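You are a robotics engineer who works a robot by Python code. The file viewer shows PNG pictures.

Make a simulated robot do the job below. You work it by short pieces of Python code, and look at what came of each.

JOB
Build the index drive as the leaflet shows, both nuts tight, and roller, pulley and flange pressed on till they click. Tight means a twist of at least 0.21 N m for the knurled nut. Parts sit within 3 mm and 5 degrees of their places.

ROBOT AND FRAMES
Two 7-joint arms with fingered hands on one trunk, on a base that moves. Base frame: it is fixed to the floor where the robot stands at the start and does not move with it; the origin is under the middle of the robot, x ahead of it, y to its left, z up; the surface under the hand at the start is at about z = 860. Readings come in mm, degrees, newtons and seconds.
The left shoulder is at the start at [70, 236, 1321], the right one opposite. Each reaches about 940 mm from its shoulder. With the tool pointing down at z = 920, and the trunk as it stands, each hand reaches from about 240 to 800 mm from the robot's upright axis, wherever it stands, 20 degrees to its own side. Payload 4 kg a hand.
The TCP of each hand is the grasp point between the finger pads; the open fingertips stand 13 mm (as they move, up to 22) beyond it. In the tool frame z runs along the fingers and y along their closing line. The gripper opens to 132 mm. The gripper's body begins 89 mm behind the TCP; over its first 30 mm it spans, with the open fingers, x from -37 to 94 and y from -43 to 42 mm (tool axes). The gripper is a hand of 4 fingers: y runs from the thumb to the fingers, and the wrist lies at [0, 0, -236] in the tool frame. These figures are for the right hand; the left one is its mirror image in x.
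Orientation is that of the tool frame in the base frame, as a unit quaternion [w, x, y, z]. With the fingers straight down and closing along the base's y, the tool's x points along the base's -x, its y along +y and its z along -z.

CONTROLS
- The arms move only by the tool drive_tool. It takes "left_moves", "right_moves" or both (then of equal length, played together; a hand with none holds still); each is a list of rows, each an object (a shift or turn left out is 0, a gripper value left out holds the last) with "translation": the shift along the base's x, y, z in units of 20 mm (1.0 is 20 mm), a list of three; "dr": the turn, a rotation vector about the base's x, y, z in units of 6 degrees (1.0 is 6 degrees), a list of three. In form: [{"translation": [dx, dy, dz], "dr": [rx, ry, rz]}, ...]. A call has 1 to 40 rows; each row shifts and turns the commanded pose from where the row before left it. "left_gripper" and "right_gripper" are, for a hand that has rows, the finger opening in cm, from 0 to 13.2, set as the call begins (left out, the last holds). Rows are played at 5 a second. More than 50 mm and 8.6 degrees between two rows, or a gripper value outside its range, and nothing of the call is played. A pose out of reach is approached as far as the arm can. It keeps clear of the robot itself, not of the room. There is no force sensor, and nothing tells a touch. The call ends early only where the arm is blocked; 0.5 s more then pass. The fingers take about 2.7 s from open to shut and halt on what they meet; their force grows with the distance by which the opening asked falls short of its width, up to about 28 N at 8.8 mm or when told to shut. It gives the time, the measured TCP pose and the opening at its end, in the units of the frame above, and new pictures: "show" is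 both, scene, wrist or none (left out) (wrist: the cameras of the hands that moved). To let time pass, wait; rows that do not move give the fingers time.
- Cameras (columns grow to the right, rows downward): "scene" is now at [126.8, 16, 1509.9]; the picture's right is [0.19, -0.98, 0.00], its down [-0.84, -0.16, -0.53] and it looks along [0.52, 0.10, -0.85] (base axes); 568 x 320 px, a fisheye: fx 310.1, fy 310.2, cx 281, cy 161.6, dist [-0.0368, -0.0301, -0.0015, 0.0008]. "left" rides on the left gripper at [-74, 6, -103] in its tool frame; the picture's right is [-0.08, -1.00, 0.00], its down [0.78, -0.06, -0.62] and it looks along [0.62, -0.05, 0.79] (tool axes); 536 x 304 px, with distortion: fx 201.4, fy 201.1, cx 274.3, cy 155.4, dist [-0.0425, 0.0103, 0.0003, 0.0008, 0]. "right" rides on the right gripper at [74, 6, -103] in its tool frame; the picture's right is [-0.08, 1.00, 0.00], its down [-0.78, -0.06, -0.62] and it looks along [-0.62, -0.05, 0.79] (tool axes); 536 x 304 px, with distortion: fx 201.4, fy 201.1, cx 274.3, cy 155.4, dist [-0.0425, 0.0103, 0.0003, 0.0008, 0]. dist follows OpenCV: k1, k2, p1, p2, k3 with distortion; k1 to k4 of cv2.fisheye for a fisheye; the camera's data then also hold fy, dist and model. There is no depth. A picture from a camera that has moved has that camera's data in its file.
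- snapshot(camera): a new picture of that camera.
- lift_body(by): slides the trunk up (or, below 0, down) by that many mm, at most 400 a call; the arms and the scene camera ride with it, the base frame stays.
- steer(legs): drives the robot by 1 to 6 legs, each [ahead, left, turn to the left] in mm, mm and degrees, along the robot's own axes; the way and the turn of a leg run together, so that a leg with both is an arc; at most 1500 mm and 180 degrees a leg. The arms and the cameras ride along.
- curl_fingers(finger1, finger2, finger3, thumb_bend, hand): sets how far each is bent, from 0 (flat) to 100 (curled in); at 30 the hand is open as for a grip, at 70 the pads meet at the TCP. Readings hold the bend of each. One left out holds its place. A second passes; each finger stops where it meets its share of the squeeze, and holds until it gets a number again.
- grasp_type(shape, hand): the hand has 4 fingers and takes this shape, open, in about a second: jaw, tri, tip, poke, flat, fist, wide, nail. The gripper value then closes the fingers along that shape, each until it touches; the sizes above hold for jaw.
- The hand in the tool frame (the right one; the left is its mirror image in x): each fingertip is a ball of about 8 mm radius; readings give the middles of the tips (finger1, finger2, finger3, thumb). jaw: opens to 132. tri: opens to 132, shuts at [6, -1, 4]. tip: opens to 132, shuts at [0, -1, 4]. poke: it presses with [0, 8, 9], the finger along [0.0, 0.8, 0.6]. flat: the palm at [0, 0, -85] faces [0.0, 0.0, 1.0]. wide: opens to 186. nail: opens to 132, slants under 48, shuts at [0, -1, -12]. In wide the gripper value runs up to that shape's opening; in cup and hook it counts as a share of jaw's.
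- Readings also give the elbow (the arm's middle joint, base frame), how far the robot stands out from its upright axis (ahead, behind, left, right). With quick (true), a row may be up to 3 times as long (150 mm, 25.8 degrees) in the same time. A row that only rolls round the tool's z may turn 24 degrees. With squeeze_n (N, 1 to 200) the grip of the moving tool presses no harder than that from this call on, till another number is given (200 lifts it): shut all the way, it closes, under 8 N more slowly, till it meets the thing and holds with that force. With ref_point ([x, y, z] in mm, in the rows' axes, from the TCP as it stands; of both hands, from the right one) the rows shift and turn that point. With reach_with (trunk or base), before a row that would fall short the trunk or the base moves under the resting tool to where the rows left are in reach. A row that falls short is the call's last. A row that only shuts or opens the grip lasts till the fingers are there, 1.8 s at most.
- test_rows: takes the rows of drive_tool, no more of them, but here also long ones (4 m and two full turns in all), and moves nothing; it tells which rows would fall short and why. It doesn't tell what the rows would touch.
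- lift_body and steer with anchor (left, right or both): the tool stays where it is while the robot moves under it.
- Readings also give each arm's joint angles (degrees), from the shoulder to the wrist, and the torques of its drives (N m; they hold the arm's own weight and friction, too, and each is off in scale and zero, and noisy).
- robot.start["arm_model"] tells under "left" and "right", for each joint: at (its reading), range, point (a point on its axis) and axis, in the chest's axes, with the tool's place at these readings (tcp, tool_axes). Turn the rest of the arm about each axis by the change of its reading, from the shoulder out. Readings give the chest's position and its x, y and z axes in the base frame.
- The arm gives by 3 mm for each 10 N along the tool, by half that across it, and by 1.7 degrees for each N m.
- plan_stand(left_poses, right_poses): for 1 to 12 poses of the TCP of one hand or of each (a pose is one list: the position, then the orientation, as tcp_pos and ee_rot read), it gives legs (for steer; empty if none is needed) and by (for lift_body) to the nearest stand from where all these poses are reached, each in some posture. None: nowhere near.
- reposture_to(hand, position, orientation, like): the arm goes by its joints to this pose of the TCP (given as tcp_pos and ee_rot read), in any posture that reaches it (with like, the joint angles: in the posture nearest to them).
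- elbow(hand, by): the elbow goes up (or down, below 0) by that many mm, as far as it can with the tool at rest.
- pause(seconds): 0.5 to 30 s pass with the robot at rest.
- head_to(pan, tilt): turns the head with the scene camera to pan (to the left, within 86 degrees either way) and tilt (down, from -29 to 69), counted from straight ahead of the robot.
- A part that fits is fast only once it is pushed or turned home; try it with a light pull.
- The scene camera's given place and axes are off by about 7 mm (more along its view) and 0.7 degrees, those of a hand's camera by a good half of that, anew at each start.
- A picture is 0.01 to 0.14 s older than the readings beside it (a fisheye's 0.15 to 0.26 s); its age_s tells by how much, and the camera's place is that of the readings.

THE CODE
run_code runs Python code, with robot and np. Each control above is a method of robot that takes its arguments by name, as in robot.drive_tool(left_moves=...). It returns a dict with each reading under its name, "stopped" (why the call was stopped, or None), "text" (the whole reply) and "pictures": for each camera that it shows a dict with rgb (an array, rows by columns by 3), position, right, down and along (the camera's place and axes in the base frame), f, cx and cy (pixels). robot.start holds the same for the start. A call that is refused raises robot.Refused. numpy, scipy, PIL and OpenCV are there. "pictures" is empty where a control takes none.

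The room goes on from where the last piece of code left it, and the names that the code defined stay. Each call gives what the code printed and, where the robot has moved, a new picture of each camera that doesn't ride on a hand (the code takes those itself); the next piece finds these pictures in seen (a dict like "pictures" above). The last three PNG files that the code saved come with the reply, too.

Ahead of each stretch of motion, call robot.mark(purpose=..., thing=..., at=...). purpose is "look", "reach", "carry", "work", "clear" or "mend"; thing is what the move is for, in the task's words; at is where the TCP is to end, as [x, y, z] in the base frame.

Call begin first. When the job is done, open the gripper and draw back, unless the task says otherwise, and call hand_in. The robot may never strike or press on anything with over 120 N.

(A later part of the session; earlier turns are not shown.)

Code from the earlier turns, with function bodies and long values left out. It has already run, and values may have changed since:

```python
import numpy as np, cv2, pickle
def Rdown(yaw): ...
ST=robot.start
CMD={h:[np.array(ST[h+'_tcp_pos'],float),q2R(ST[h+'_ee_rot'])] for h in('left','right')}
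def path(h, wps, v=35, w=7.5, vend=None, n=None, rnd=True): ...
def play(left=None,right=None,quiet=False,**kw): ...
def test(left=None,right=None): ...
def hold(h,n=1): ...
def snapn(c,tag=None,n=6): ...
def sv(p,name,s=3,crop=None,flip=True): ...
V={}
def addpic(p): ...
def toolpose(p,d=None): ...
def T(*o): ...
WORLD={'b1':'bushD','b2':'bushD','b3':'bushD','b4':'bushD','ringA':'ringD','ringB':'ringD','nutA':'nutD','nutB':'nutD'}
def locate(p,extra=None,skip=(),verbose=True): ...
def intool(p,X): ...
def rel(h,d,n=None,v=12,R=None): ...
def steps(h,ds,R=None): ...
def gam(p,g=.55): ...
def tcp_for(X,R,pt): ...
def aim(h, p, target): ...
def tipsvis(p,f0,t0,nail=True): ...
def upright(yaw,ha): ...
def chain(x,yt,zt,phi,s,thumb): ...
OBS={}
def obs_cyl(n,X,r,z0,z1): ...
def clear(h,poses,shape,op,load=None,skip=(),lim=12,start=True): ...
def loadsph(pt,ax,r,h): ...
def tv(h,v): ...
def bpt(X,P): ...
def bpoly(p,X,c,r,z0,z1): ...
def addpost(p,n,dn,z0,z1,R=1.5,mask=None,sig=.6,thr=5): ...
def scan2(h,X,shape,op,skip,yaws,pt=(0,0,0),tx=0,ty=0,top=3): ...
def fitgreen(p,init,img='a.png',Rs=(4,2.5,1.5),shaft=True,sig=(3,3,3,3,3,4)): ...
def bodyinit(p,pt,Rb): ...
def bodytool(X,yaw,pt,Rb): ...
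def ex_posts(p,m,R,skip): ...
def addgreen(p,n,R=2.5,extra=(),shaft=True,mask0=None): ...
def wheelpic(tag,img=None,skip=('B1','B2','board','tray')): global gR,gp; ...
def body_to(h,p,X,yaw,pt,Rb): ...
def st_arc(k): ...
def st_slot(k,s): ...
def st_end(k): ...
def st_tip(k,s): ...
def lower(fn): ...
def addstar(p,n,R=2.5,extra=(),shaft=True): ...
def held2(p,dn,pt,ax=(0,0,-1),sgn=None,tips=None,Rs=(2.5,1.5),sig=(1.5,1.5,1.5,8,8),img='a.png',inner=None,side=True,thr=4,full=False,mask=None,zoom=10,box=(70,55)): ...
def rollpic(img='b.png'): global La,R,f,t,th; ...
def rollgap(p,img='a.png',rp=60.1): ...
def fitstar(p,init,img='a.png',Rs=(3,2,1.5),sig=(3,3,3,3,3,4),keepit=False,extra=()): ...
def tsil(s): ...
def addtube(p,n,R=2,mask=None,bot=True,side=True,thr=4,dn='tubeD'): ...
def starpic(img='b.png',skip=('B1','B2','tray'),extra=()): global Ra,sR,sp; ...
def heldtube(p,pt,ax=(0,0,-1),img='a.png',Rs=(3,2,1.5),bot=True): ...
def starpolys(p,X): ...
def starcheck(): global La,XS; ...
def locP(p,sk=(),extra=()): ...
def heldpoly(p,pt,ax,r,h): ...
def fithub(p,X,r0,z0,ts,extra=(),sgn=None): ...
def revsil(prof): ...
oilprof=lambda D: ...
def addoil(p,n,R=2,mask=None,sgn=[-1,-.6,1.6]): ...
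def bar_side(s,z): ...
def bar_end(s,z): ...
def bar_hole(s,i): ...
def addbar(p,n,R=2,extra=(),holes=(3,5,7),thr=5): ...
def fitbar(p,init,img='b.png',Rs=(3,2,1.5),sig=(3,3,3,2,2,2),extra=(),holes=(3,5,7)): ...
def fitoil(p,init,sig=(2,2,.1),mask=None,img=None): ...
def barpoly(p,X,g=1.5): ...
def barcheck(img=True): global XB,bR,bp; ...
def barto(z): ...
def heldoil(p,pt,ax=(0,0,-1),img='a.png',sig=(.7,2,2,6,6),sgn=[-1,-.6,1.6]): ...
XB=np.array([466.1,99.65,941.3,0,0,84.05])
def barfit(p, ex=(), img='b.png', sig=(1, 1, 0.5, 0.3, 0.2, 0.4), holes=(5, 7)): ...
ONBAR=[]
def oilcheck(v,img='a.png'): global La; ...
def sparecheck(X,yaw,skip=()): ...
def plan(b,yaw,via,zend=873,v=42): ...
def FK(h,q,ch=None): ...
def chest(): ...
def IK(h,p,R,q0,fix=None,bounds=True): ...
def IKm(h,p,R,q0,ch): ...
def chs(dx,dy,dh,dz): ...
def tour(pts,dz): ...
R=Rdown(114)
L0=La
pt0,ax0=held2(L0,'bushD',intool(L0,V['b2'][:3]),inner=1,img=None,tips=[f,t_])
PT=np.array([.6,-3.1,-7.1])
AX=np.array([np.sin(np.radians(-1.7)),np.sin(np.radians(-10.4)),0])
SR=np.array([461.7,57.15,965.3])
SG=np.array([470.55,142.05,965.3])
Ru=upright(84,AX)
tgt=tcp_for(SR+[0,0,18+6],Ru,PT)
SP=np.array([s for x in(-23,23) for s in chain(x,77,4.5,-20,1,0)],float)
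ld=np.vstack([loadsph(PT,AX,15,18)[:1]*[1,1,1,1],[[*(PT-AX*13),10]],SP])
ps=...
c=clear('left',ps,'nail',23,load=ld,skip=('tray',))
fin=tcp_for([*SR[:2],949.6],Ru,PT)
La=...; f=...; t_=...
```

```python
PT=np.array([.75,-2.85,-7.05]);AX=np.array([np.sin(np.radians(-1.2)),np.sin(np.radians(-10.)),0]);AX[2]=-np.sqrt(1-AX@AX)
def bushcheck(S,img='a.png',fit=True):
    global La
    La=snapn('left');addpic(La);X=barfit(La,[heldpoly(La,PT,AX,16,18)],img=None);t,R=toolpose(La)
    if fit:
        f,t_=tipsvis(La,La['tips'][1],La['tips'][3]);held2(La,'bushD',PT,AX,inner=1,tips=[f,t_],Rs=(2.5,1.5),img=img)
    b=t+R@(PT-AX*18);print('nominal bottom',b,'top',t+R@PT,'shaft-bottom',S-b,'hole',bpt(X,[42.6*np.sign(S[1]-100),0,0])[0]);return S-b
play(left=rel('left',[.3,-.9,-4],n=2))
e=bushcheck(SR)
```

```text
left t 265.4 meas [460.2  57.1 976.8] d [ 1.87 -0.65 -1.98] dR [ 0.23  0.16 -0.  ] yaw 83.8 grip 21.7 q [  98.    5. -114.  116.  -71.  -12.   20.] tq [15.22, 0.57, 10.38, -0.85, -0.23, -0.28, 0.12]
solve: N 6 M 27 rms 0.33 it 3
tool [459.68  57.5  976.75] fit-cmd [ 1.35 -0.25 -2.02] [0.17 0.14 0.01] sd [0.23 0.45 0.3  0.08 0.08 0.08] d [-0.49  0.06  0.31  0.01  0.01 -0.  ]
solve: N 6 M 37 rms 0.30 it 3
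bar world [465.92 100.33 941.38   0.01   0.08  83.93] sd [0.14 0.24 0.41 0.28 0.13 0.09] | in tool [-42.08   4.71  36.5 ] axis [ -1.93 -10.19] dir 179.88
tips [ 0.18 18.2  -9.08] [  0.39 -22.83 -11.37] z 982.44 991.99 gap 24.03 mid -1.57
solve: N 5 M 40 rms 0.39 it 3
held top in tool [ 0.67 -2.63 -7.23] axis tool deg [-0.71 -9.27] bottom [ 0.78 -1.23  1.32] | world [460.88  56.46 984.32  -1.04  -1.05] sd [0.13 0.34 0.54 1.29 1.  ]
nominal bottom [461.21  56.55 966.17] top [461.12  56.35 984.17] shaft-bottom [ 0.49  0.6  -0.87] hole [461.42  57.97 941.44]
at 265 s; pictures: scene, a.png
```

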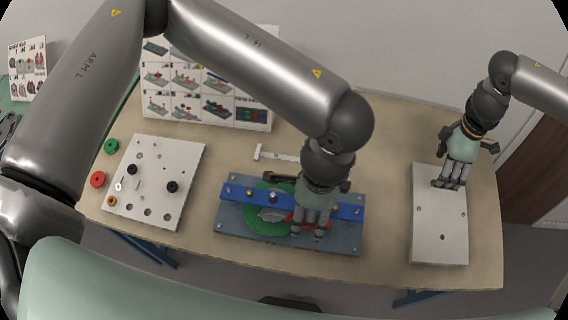

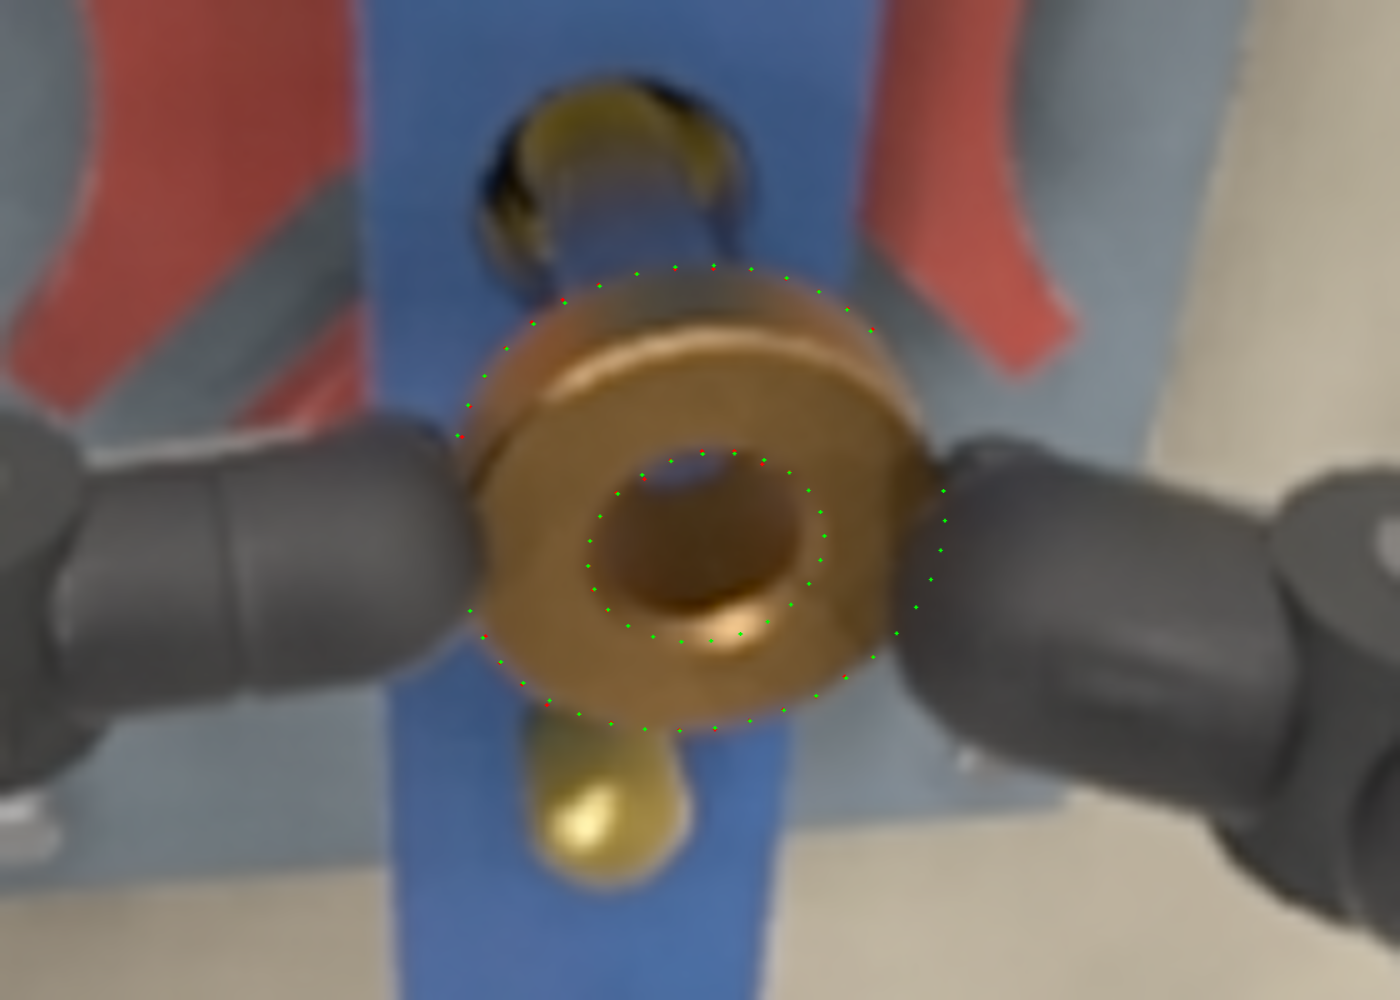

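```python
play(left=steps('left',[[.3,.5,-.3],-1.5,-2,-2.5]))
e=bushcheck(SR)
```

```text
left t 266.5 meas [460.1  56.9 970.7] d [ 1.47 -1.35 -1.78] dR [ 0.23  0.16 -0.  ] yaw 83.8 grip 21.7 q [  98.    5. -114.  116.  -70.  -13.   19.] tq [14.97, 0.33, 10.36, -0.47, -0.14, -0.34, 0.17]
solve: N 6 M 27 rms 0.39 it 3
tool [460.33  57.13 970.97] fit-cmd [ 1.7  -1.12 -1.51] [ 0.17  0.09 -0.  ] sd [0.22 0.44 0.28 0.08 0.08 0.08] d [-0.51  0.04  0.27  0.01  0.01  0.  ]
solve: N 6 M 36 rms 0.28 it 3
bar world [465.88 100.32 941.48  -0.03   0.08  83.87] sd [0.14 0.24 0.41 0.28 0.13 0.09] | in tool [-42.55   4.42  30.6 ] axis [ -1.94 -10.2 ] dir 179.93
tips [ 0.18 18.39 -9.25] [  0.39 -22.83 -11.38] z 976.77 986.23 gap 24.22 mid -1.48
solve: N 5 M 41 rms 0.39 it 4
held top in tool [ 0.81 -2.67 -7.05] axis tool deg [-0.45 -9.65] bottom [ 0.87 -1.21  1.49] | world [461.59  55.95 978.35  -0.74  -1.34] sd [0.13 0.34 0.53 1.26 0.97]
nominal bottom [461.88  56.18 960.39] top [461.77  55.98 978.39] shaft-bottom [-0.18  0.97  4.91] hole [461.33  57.96 941.53]
at 267 s; pictures: scene, a.png
```

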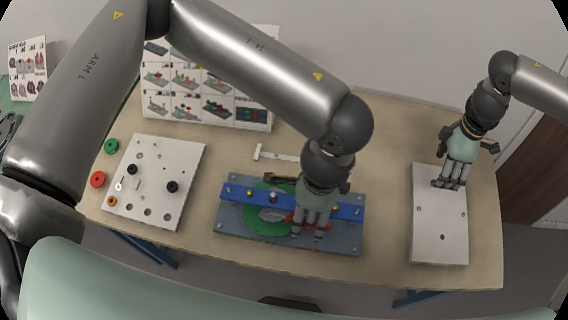

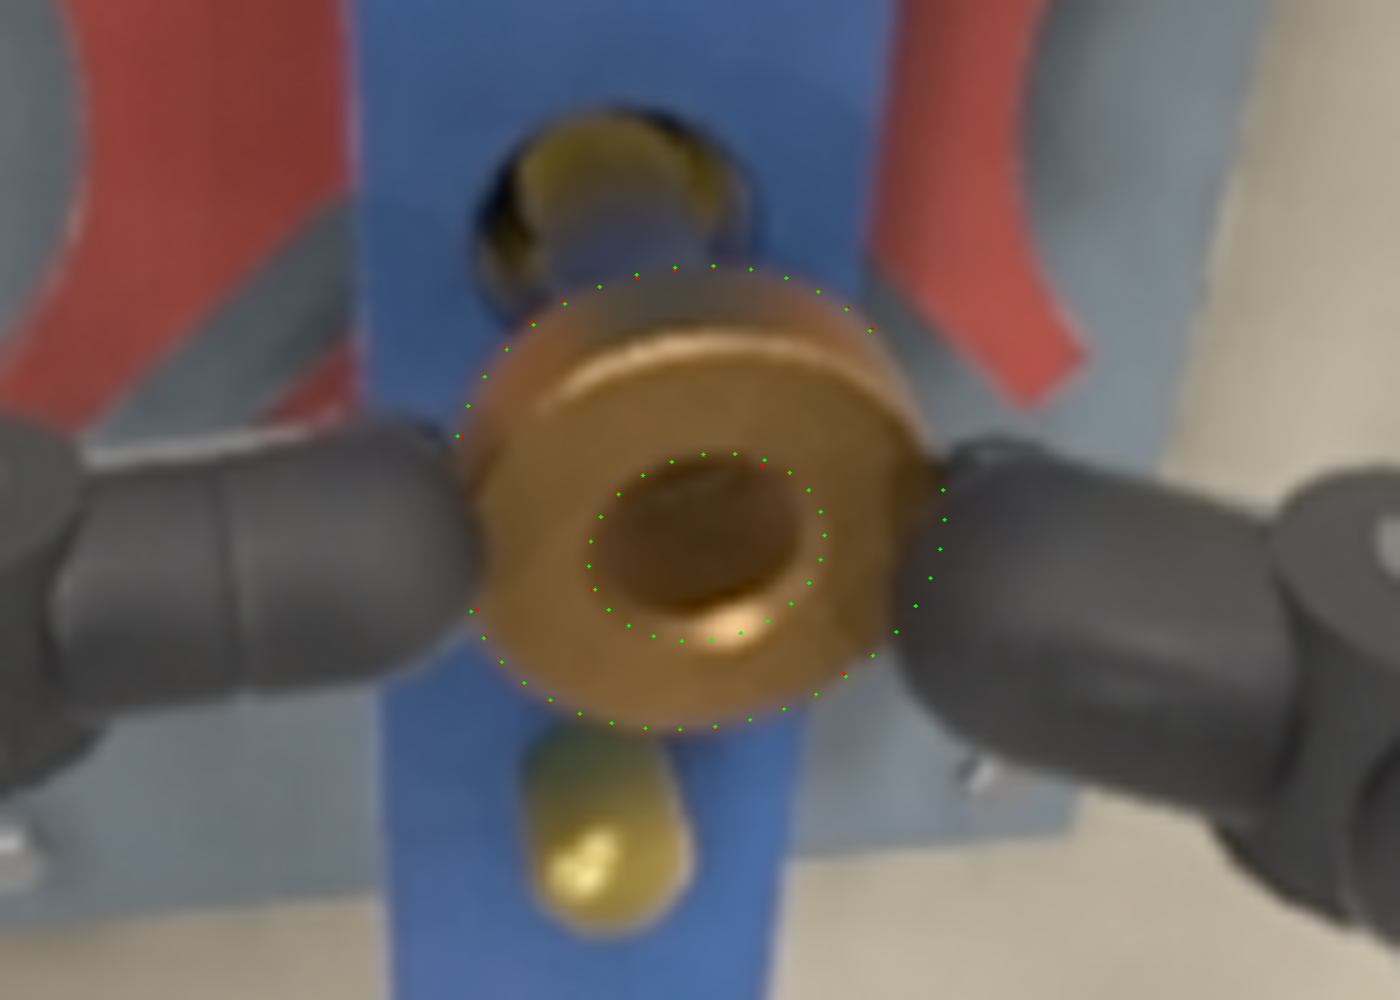

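```python
play(left=steps('left',[[0,.5,-2],[-.1,.5,-4],[-.1,.2,-5],-4.5,-2.3]))
e=bushcheck(SR)
```

```text
left t 267.8 meas [461.   59.3 952. ] d [ 2.57 -0.15 -2.68] dR [ 0.15  0.24 -0.01] yaw 83.8 grip 21.7 q [  95.    4. -116.  114.  -69.  -15.   18.] tq [15.54, 0.6, 10.25, -0.07, -0.33, -0.32, 0.09]
solve: N 6 M 28 rms 0.29 it 3
tool [461.07  58.81 952.74] fit-cmd [ 2.65 -0.64 -1.94] [ 0.16  0.17 -0.  ] sd [0.2  0.43 0.24 0.08 0.08 0.08] d [ 0.08  0.03 -0.09 -0.   -0.02 -0.  ]
solve: N 6 M 35 rms 0.43 it 4
bar world [465.94  99.58 941.47   0.04   0.08  83.87] sd [0.16 0.11 0.38 0.29 0.14 0.08] | in tool [-40.66   1.56  12.5 ] axis [ -1.93 -10.18] dir 179.93
tips [ 0.18 18.45 -9.31] [  0.39 -23.03 -11.52] z 958.63 968.15 gap 24.48 mid -1.55
solve: N 5 M 33 rms 0.42 it 5
held top in tool [ 0.63 -2.59 -7.13] axis tool deg [-0.84 -9.54] bottom [ 0.75 -1.15  1.42] | world [462.27  57.82 960.2   -0.73  -0.93] sd [0.17 0.34 0.53 1.53 1.07]
nominal bottom [462.61  57.86 942.16] top [462.52  57.67 960.16] shaft-bottom [-0.91 -0.71 23.14] hole [461.39  57.22 941.54]
at 268 s; pictures: scene, a.png
```

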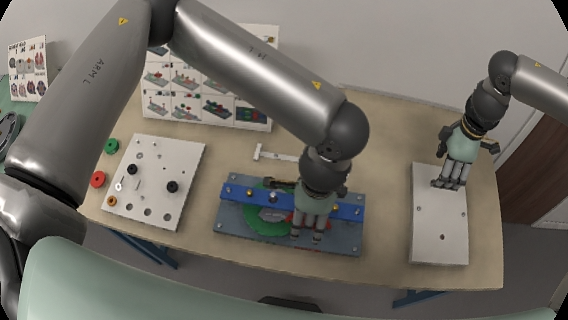

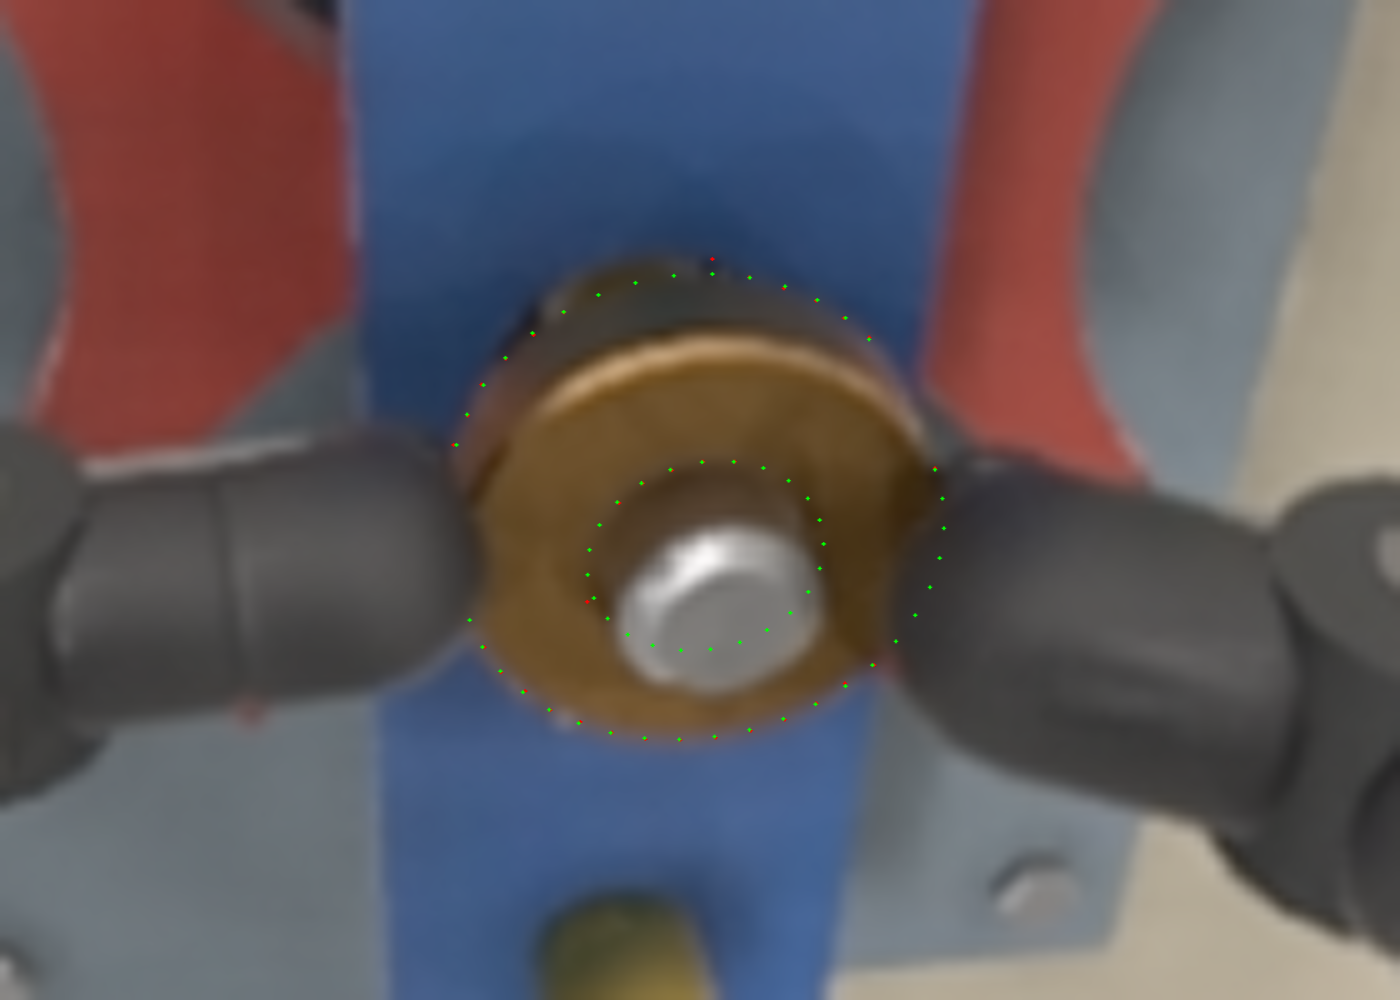

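```python
play(left=steps('left',[[-.9,-.3,0],-1.5,-2,-2.5,-2.5,-1.5]))
e=bushcheck(SR)
```

```text
left t 269.3 meas [460.9  59.  943.2] d [ 3.37 -0.15 -1.48] dR [ 0.06  0.   -0.02] yaw 83.8 grip 21.3 q [  94.    4. -117.  114.  -69.  -16.   18.] tq [15.18, -0.05, 9.81, 0.32, -0.22, -0.09, 0.13]
solve: N 6 M 27 rms 0.25 it 2
tool [459.45  58.86 943.75] fit-cmd [ 1.92 -0.29 -0.93] [ 0.09  0.04 -0.01] sd [0.19 0.44 0.23 0.08 0.08 0.08] d [-0.49  0.21 -0.37  0.02  0.01  0.  ]
solve: N 6 M 34 rms 0.32 it 3
bar world [465.86  99.85 941.52   0.02   0.05  83.94] sd [0.17 0.11 0.37 0.29 0.14 0.09] | in tool [-41.34  -1.53   3.85] axis [ -1.84 -10.31] dir 179.87
tips [ 0.18 17.69 -9.26] [  0.59 -23.74 -10.92] z 949.67 958.73 gap 24.43 mid -2.28
solve: N 5 M 32 rms 0.65 it 6
held top in tool [ 0.73 -3.1  -7.2 ] axis tool deg [  1.49 -10.09] bottom [ 0.5  -1.58  1.33] | world [461.1   57.73 951.36  -0.54  -3.24] sd [0.19 0.38 0.62 1.81 1.29]
nominal bottom [461.    57.9  933.17] top [460.87  57.73 951.17] shaft-bottom [ 0.7  -0.75 32.13] hole [461.37  57.49 941.56]
at 269 s; pictures: scene, a.png
```

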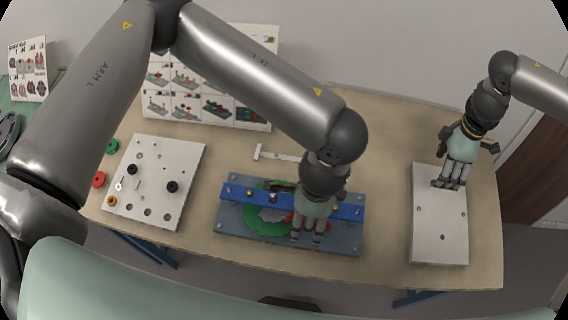

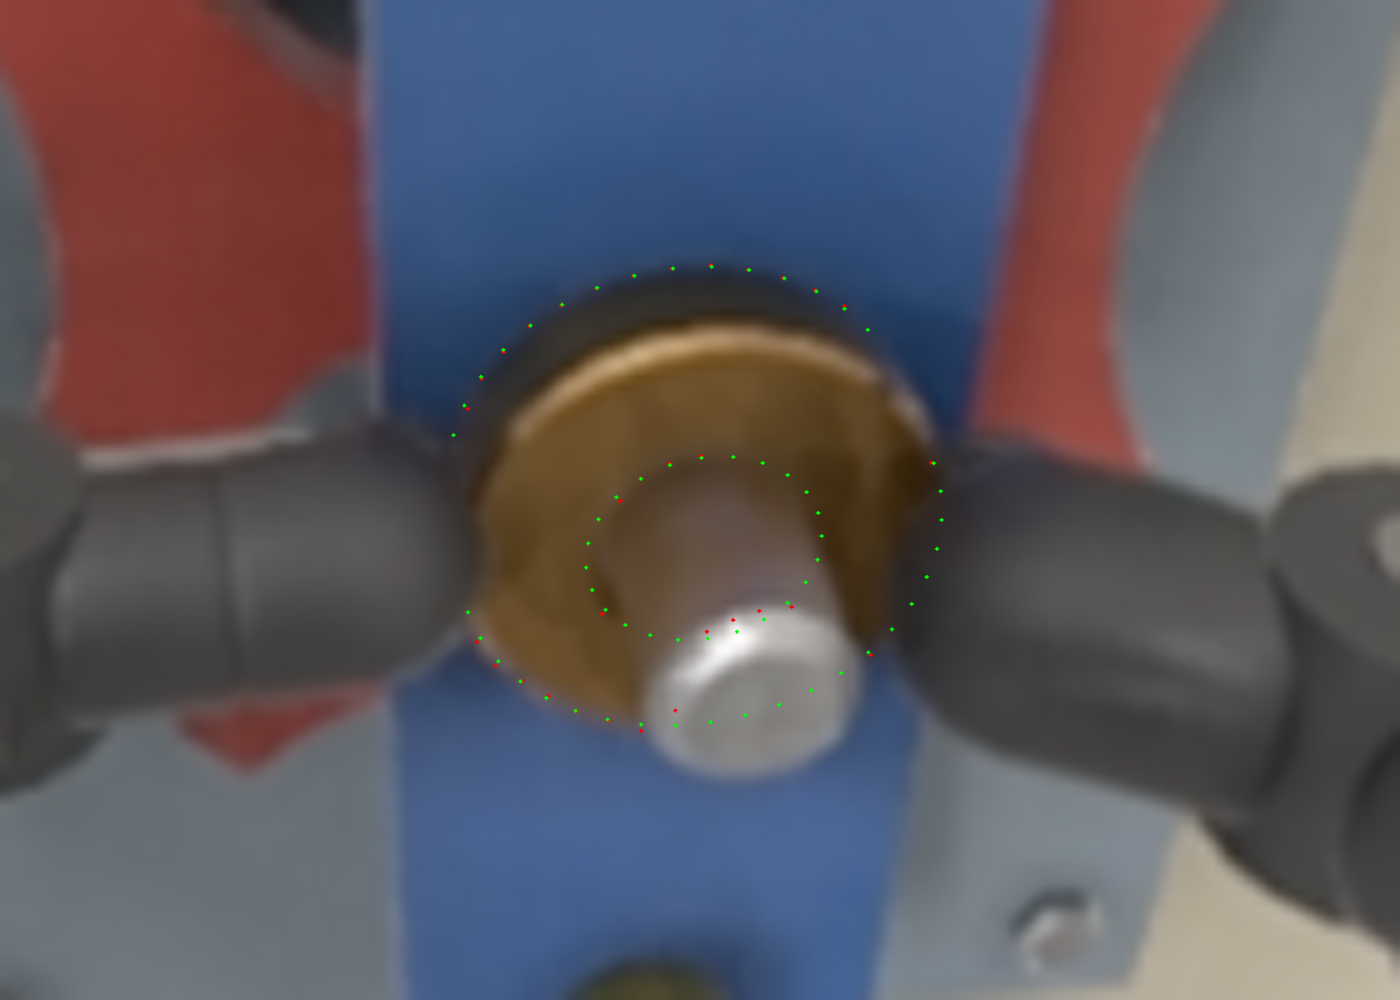

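```python
play(left=steps('left',[-1.0]),quiet=True)
robot.mark(purpose='clear',thing='third bush',at=[460.,58.,985.])
play(left=hold('left',3),left_gripper=4.0)
La=snapn('left');addpic(La);X=barfit(La,[heldpoly(La,PT,AX,16,18)],img=None)
f,t_=tipsvis(La,La['tips'][1],La['tips'][3]);pt,ax=held2(La,'bushD',intool(La,np.r_[SR[:2],949.9]),toolpose(La)[1].T@[0,0,1],tips=[f,t_],Rs=(2.5,1.5),sig=(.7,.7,2,2,2))
```

```text
left t 271.5 meas [459.2  58.  942.6] d [ 1.67 -1.15 -1.08] dR [ 0.07  0.17 -0.02] yaw 83.8 grip 40.7 q [  94.    4. -117.  113.  -68.  -16.   18.] tq [15.28, 0.22, 9.94, -0.04, -0.25, -0.14, 0.11]
solve: N 6 M 27 rms 0.22 it 2
tool [459.15  58.61 941.99] fit-cmd [ 1.63 -0.54 -1.68] [ 0.07  0.09 -0.02] sd [0.19 0.43 0.24 0.08 0.08 0.08] d [-0.22  0.32 -0.57  0.02 -0.   -0.  ]
solve: N 6 M 37 rms 0.36 it 3
bar world [465.71  99.87 941.56   0.01   0.06  83.92] sd [0.17 0.11 0.37 0.29 0.14 0.09] | in tool [-41.68  -1.96   2.1 ] axis [ -1.82 -10.25] dir 179.87
tips [ -0.51  28.34 -10.51] [  0.19 -30.23 -11.35] z 947.28 958.55 gap 41.56 mid -0.20
solve: N 5 M 30 rms 0.59 it 6
held top in tool [ 0.72 -3.63 -8.34] axis tool deg [-1.1  -9.81] bottom [ 0.89 -2.14  0.2 ] | world [461.12  57.41 950.82  -0.51  -0.61] sd [0.15 0.29 0.47 1.22 1.33]
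at 272 s; pictures: scene, a.png
```

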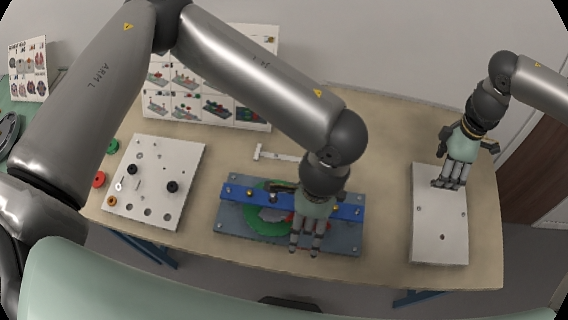

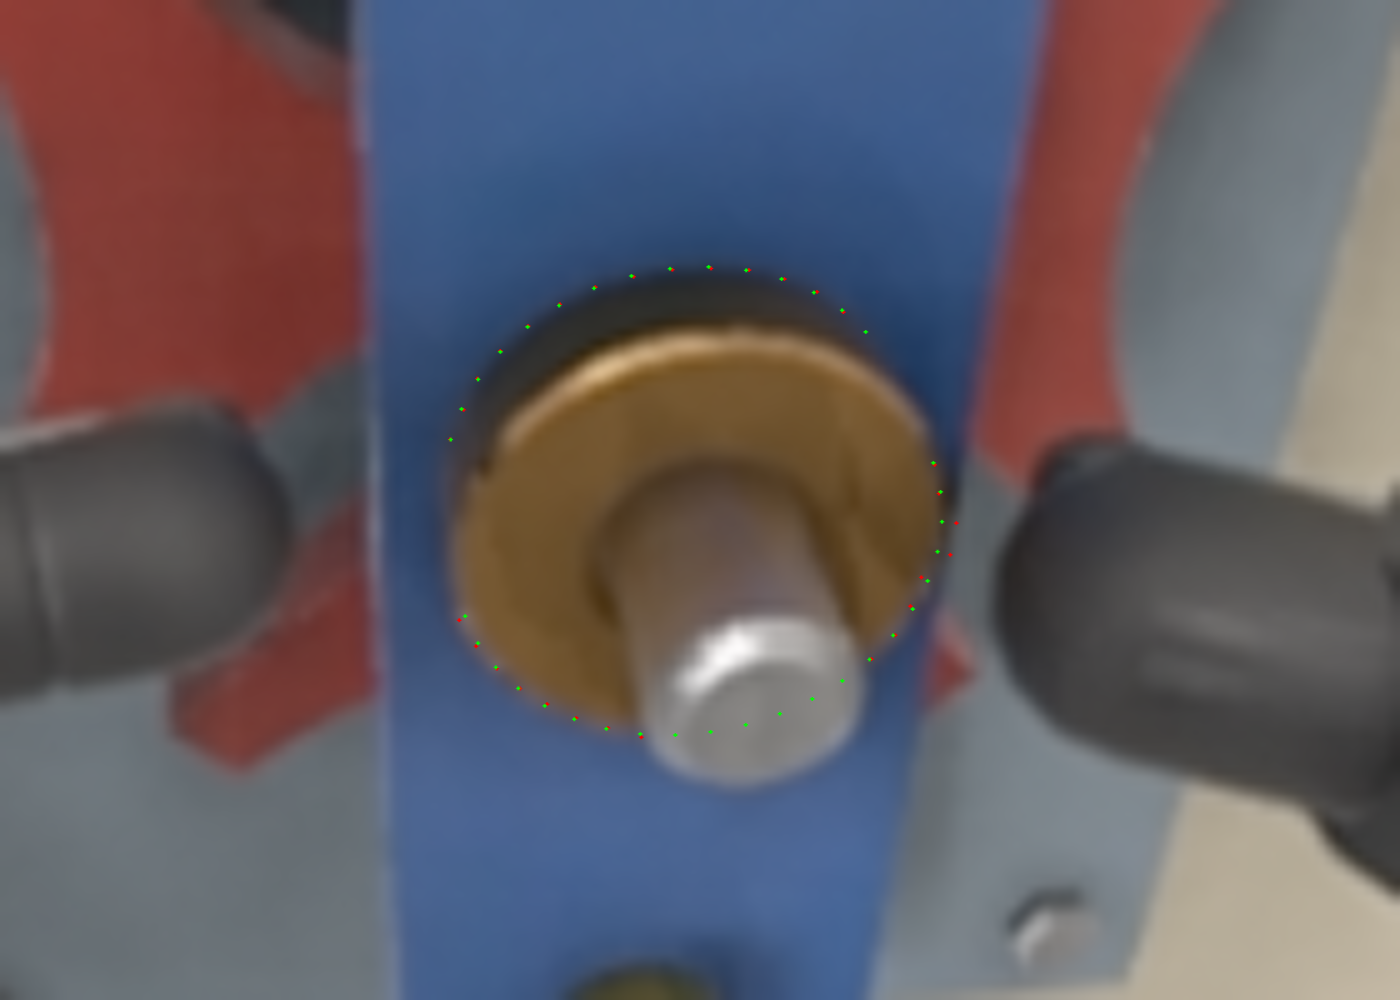

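```python
obs_cyl('bushR',SR,15,941,950.3);ONBAR.append(lambda p:bpoly(p,XB,[-42.6,0],16.5,0,10))
p0=CMD['left'][0].copy();R0=CMD['left'][1].copy()
R=Rdown(132);tgt=tcp_for([*V['b1'][:2],893.],R,(0,-.7,0));c0=tgt-[2.5,-1.2,-1.8]
ps0=steps('left',[3,8,14,18])
ps=ps0+[]
CMD['left'][0]=ps0[-1][0].copy()
ps1=path('left',[(p0+[0,50,55],Rdown(90)),([455,300,995],Rdown(110)),([c0[0]+2,c0[1]-50,932],R),([c0[0],c0[1],910],R),(c0,R)],v=42)
CMD['left'][0]=p0
c=clear('left',ps0+ps1,'nail',40,skip=('b1',));print(len(ps1))
if c>2 and test(left=ps0+ps1):
    play(left=ps0,quiet=True)
    robot.mark(purpose='reach',thing='fourth bush',at=tgt.round(1).tolist())
    play(left=ps1)
    La=snapn('left','b1hover');t,Rr=locate(La);print('b1 in tool',intool(La,V['b1'][:3]));print(La['tips'])
    sv(gam(La,.7),'a.png',2.5)
```

```text
clearance {'rshaft': (np.float64(7.2), 0.3, [0.0, -30.0, -12.0]), 'bar': (np.float64(8.1), 0, [0.0, 28.0, -11.0]), 'bushR': (np.float64(3.7), 0, [0.0, -30.0, -12.0])}
16
every row is in reach
left t 277.1 meas [439.9 586.1 894.4] d [ 1.88  0.2  -0.4 ] dR [-0.12  0.3  -0.16] yaw 131.8 grip 40.7 q [  95.   90. -126.  107.  -60.   -9.  -28.] tq [6.43, -1.25, 10.31, -0.13, -0.17, 0.04, 0.1]
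solve: N 6 M 153 rms 0.39 it 3
tool [441.34 585.22 894.06] fit-cmd [ 3.32 -0.68 -0.74] [-0.1   0.24 -0.09] sd [0.09 0.09 0.17 0.05 0.06 0.05] d [ 1.24  0.12 -0.07 -0.04  0.03  0.03]
b1 in tool [-0.14  0.21 10.1 ]
[[-23.3 102.1 -12.4]
 [ -0.5  28.9 -11.2]
 [ 23.3 102.2 -12.2]
 [  0.2 -30.4 -11.9]]
at 277 s; pictures: scene, a.png
```

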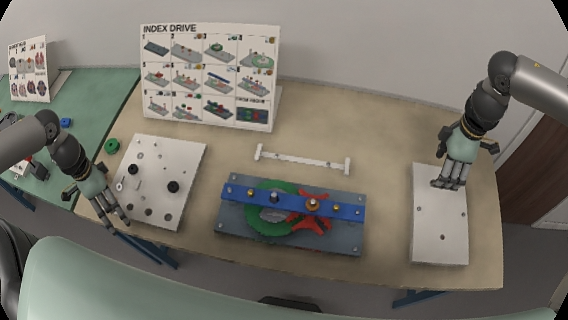

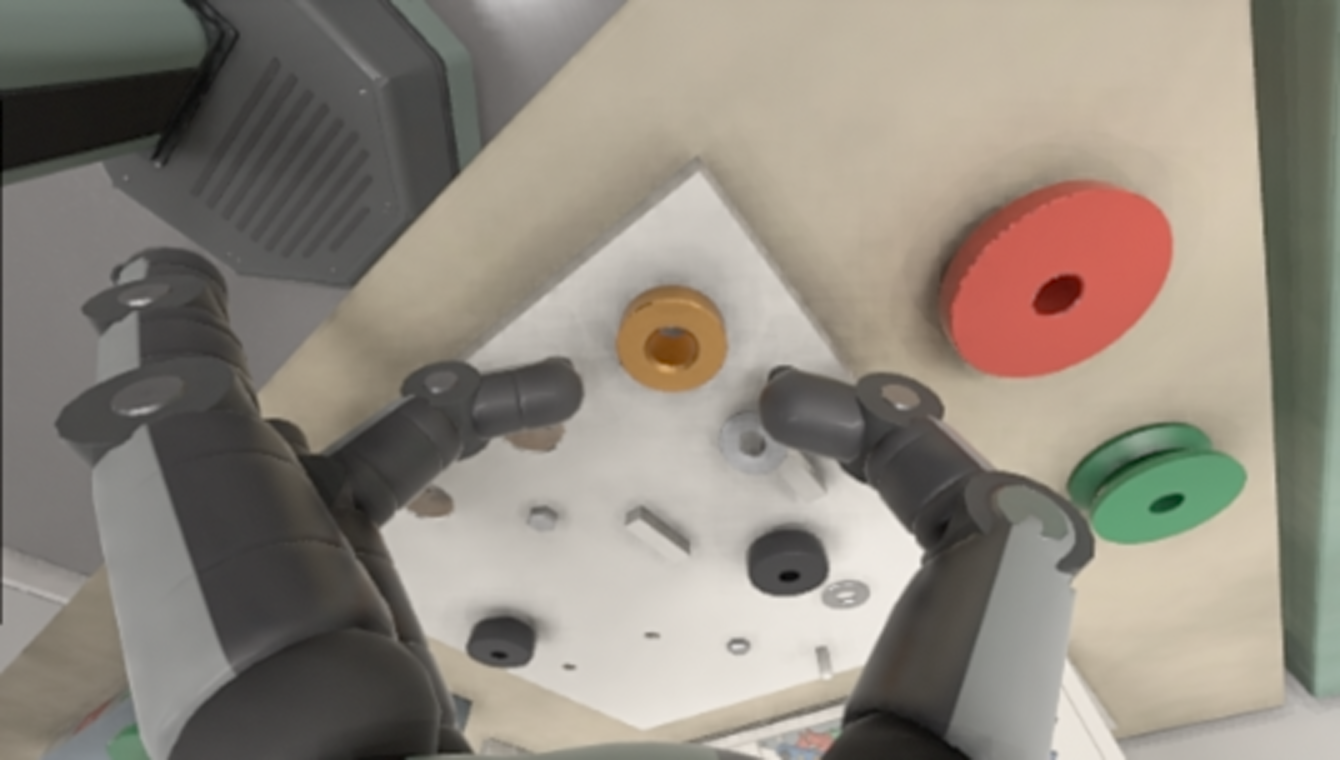

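```python
Lb1h=La
tgt=tcp_for([*V['b1'][:2],873.1],R,(0,-.7,0));c=aim('left',La,tgt);print(c,CMD['left'][0])
play(left=path('left',[(np.r_[c[:2],c[2]+8],R),(c,R)],n=4))
La=snapn('left','b1down');t,Rr=locate(La);print('b1 in tool',intool(La,V['b1'][:3]));print(La['tips'])
f,t_=tipsvis(La,La['tips'][1],La['tips'][3])
sv(gam(La,.7),'a.png',6,(180,70,360,200));Lb1d=La
```

```text
[437.2  585.37 873.84] [438.02 585.9  894.8 ]
left t 278.9 meas [440.5 584.5 873. ] d [ 3.3  -0.87 -0.84] dR [-0.06  0.15 -0.16] yaw 131.8 grip 39.9 q [  92.   88. -128.  105.  -55.   -9.  -29.] tq [5.61, -0.23, 8.16, 0.03, -0.34, 0.0, 0.16]
solve: N 6 M 117 rms 0.50 it 4
tool [439.76 585.74 872.82] fit-cmd [ 2.55  0.36 -1.02] [-0.09  0.16 -0.13] sd [0.1  0.1  0.16 0.05 0.06 0.05] d [-0.46  1.1  -0.4  -0.04  0.04  0.02]
b1 in tool [  1.27  -0.54 -11.14]
[[-23.3 102.1 -12.4]
 [ -0.5  28.9 -11.2]
 [ 23.3 102.2 -12.2]
 [  0.2 -30.4 -11.9]]
tips [ -0.5   27.52 -10.94] [  0.2  -30.05 -11.53] z 883.84 884.25 gap 40.56 mid -0.52
at 279 s; pictures: scene, a.png
```

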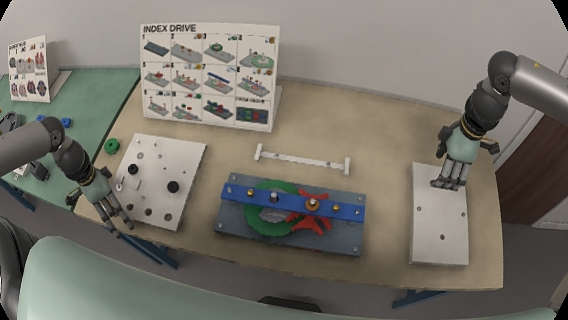

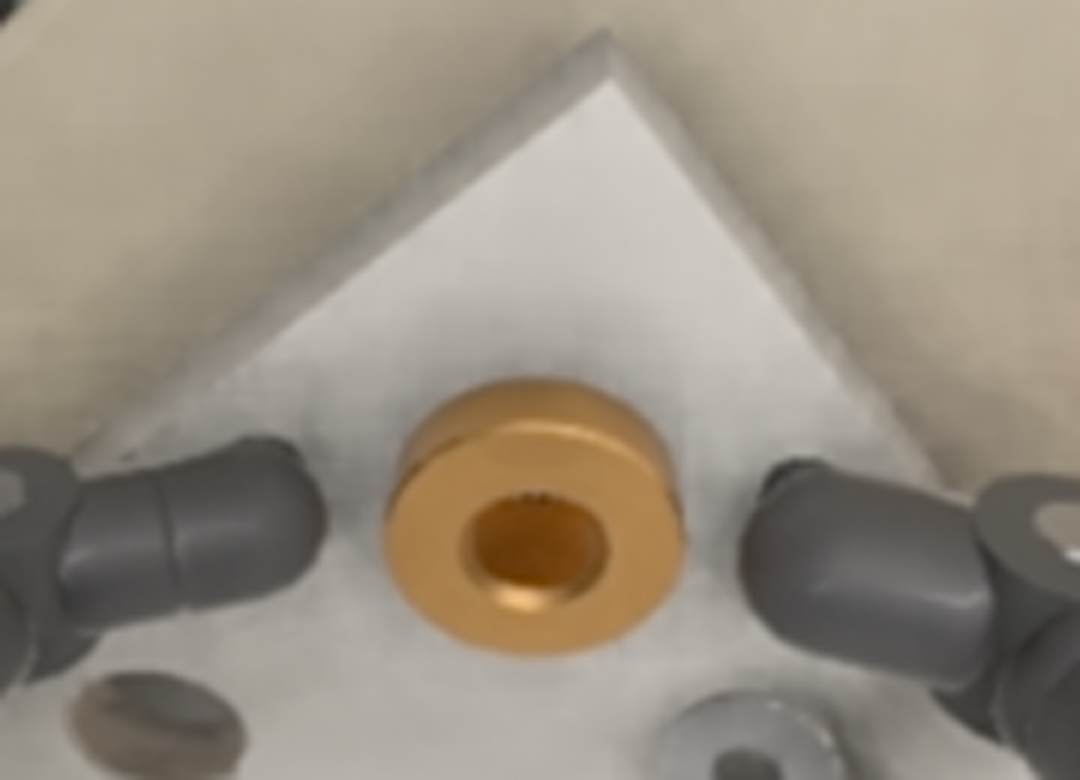

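```python
ps=steps('left',[tv('left',[.7,0,0])]);play(left=ps+ps*6,left_gripper=0,squeeze_n=8)
print(np.array(ST['left_fingertips']))
if 20<ST['left_grip_width']<31:
    WORLD.pop('b1',None);OBS.pop('b1',None)
    robot.mark(purpose='carry',thing='fourth bush',at=[470.6,142.,985.])
    play(left=steps('left',[1,2,4,6,8,8,6]))
    La=snapn('left','b1lift');addpic(La);print(La['tips']);Lb1l=La
    f,t_=tipsvis(La,La['tips'][1],La['tips'][3])
    pt,ax=held2(La,'bushD',PT,AX,inner=1,tips=[f,t_],Rs=(4,2.5,1.5))
```

```text
left t 280.8 meas [439.7 584.3 872.1] d [ 2.03 -0.55 -1.74] dR [-0.06  0.15 -0.16] yaw 131.8 grip 25.3 q [  92.   88. -128.  105.  -55.   -9.  -28.] tq [6.22, -0.44, 8.73, 0.8, -0.17, 0.08, 0.14]
[[-22.6  88.1  -1.2]
 [ -0.8  19.7 -12.5]
 [ 23.   88.   -0.8]
 [ -0.2 -24.  -12.1]]
left t 282.5 meas [439.7 583.9 906.4] d [ 2.03 -0.95 -2.44] dR [-0.06  0.15 -0.16] yaw 131.8 grip 24.3 q [  94.   92. -123.  108.  -62.   -9.  -28.] tq [5.86, -3.04, 10.25, 0.45, -0.16, 0.07, 0.16]
[[-23.2  78.5   2.6]
 [ -0.1  18.4 -11.8]
 [ 21.8  78.6   4. ]
 [ -0.2 -24.  -12.1]]
tips [ -0.11  18.67 -11.11] [ -0.2  -23.92 -12.19] z 918.02 918.99 gap 25.59 mid -1.88
solve: N 5 M 50 rms 0.42 it 4
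held top in tool [  1.42  -2.04 -10.54] axis tool deg [ 0.56 -3.17] bottom [ 1.33 -1.56 -1.88] | world [442.1  584.36 917.4    2.86   1.76] sd [0.24 0.26 0.48 0.97 1.01]
at 283 s; pictures: scene, a.png
```

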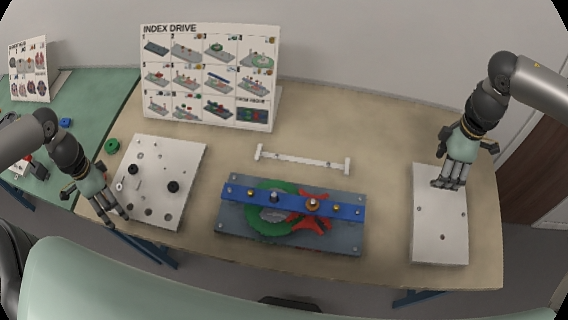

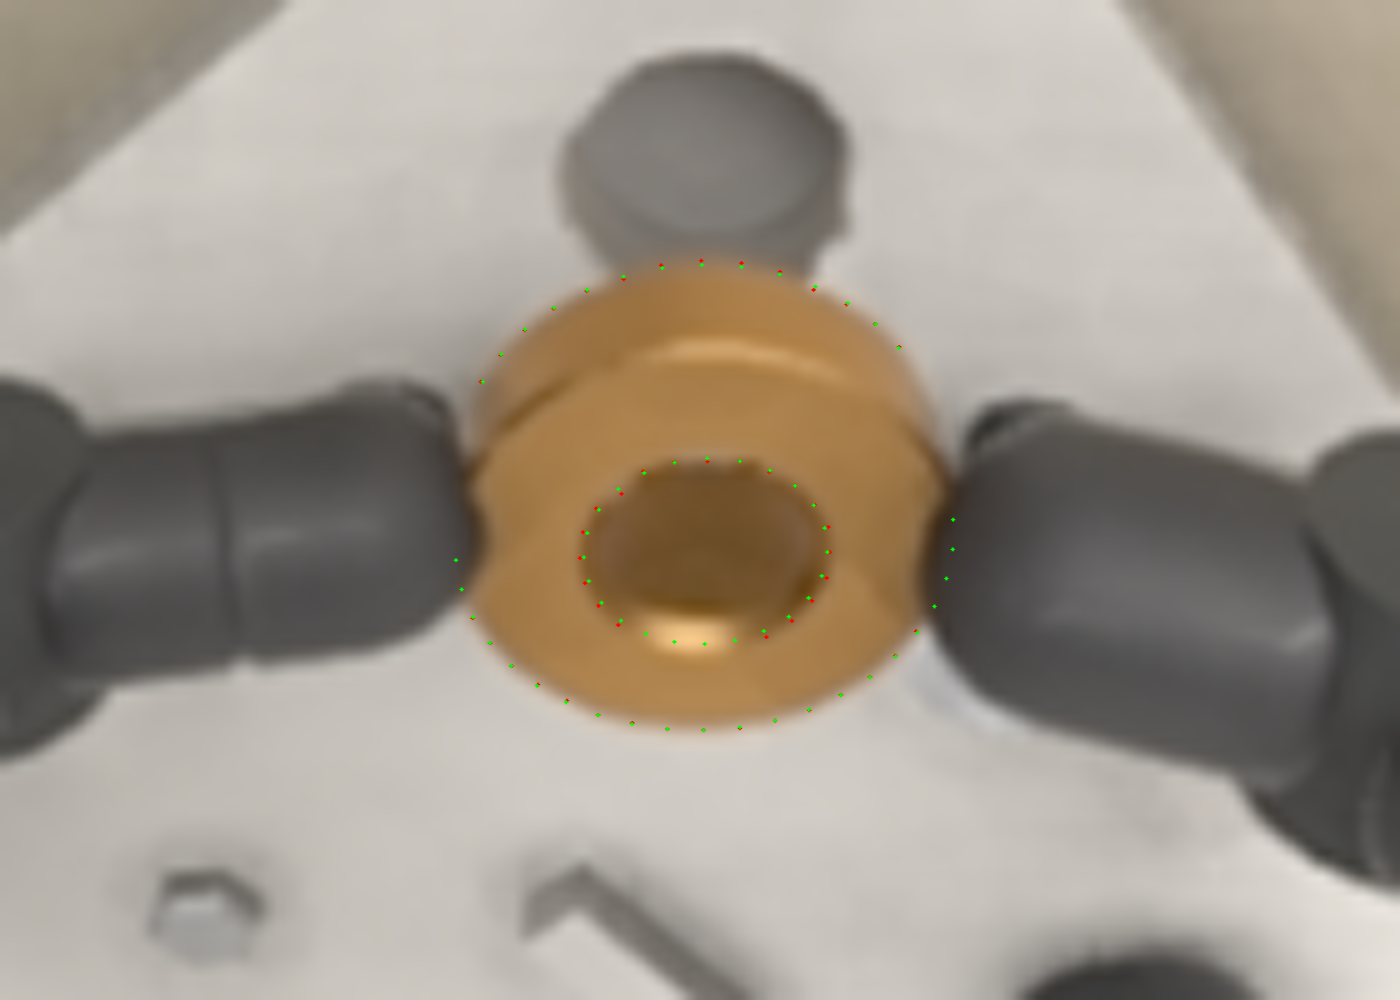

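```python
def mkax(ax_,ay_):
    a=np.array([np.sin(np.radians(ax_)),np.sin(np.radians(ay_)),0]);a[2]=-np.sqrt(1-a@a);return a
PT=np.array([1.5,-2.0,-10.1]);AX=mkax(0,-3.5)
Ru=upright(84,AX);tgt=tcp_for(SG+[0,0,18+9],Ru,PT)
ld=np.vstack([loadsph(PT,AX,15,18)[:1]*[1,1,1,1],[[*(PT-AX*13),10]],SP])
ps=path('left',[([444,540,940],Rdown(124)),([462,340,1008],upright(98,AX)),([tgt[0]+2,tgt[1]+45,1006],Ru),(tgt+[-1.8,.5,10],Ru),(tgt+[-1.8,.5,1.5],Ru)],v=42)
c=clear('left',ps,'nail',23,load=ld,skip=('tray',));print(len(ps))
fin=tcp_for([*SG[:2],949.6],Ru,PT);clear('left',[(fin,Ru)],'nail',23,load=SP,start=False)
if test(left=ps+[(fin,Ru)]):
    robot.mark(purpose='carry',thing='fourth bush',at=tgt.round(1).tolist())
    play(left=ps)
    e=bushcheck(SG)
    sv(gam(La,.7),'b.png',2.5)
```

```text
clearance {'gshaft': (np.float64(3.8), 13, [2.0, -1.0, -1.0])}
13
clearance {'gshaft': (np.float64(3.3), 0, [0.0, -22.0, -12.0]), 'bar': (np.float64(-0.3), 0, [0.0, 19.0, -11.0])}
every row is in reach
left t 286.1 meas [470.2 143.9 983.6] d [ 2.67 -0.29  0.  ] dR [0.03 0.25 0.  ] yaw 84.0 grip 22.4 q [  97.   24. -112.  123.  -70.   -8.    6.] tq [15.6, 0.38, 10.1, -0.33, -0.08, -0.03, 0.14]
solve: N 6 M 37 rms 0.36 it 3
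tool [469.99 144.14 983.36] fit-cmd [ 2.46 -0.04 -0.23] [ 0.08  0.21 -0.02] sd [0.23 0.54 0.29 0.07 0.08 0.07] d [-0.16  0.45 -0.73  0.04 -0.05 -0.01]
solve: N 6 M 86 rms 0.47 it 3
bar world [465.94 100.59 941.09   0.03   0.18  83.98] sd [0.06 0.22 0.28 0.29 0.11 0.04] | in tool [43.78  1.88 42.2 ] axis [-0.24 -3.29] dir 179.99
tips [ -0.12  17.87 -10.02] [ -1.01 -23.12 -12.18] z 992.34 996.85 gap 24.00 mid -1.88
solve: N 5 M 17 rms 0.93 it 6
held top in tool [  0.5   -2.19 -10.59] axis tool deg [-12.63  -9.71] bottom [ 2.41 -0.72 -2.26] | world [471.51 143.47 994.06   8.02  12.02] sd [0.21 0.5  0.7  2.34 1.59]
nominal bottom [471.18 142.52 975.56] top [471.24 142.49 993.56] shaft-bottom [ -0.63  -0.47 -10.26] hole [470.41 142.95 940.95]
at 286 s; pictures: scene, a.png, b.png
```

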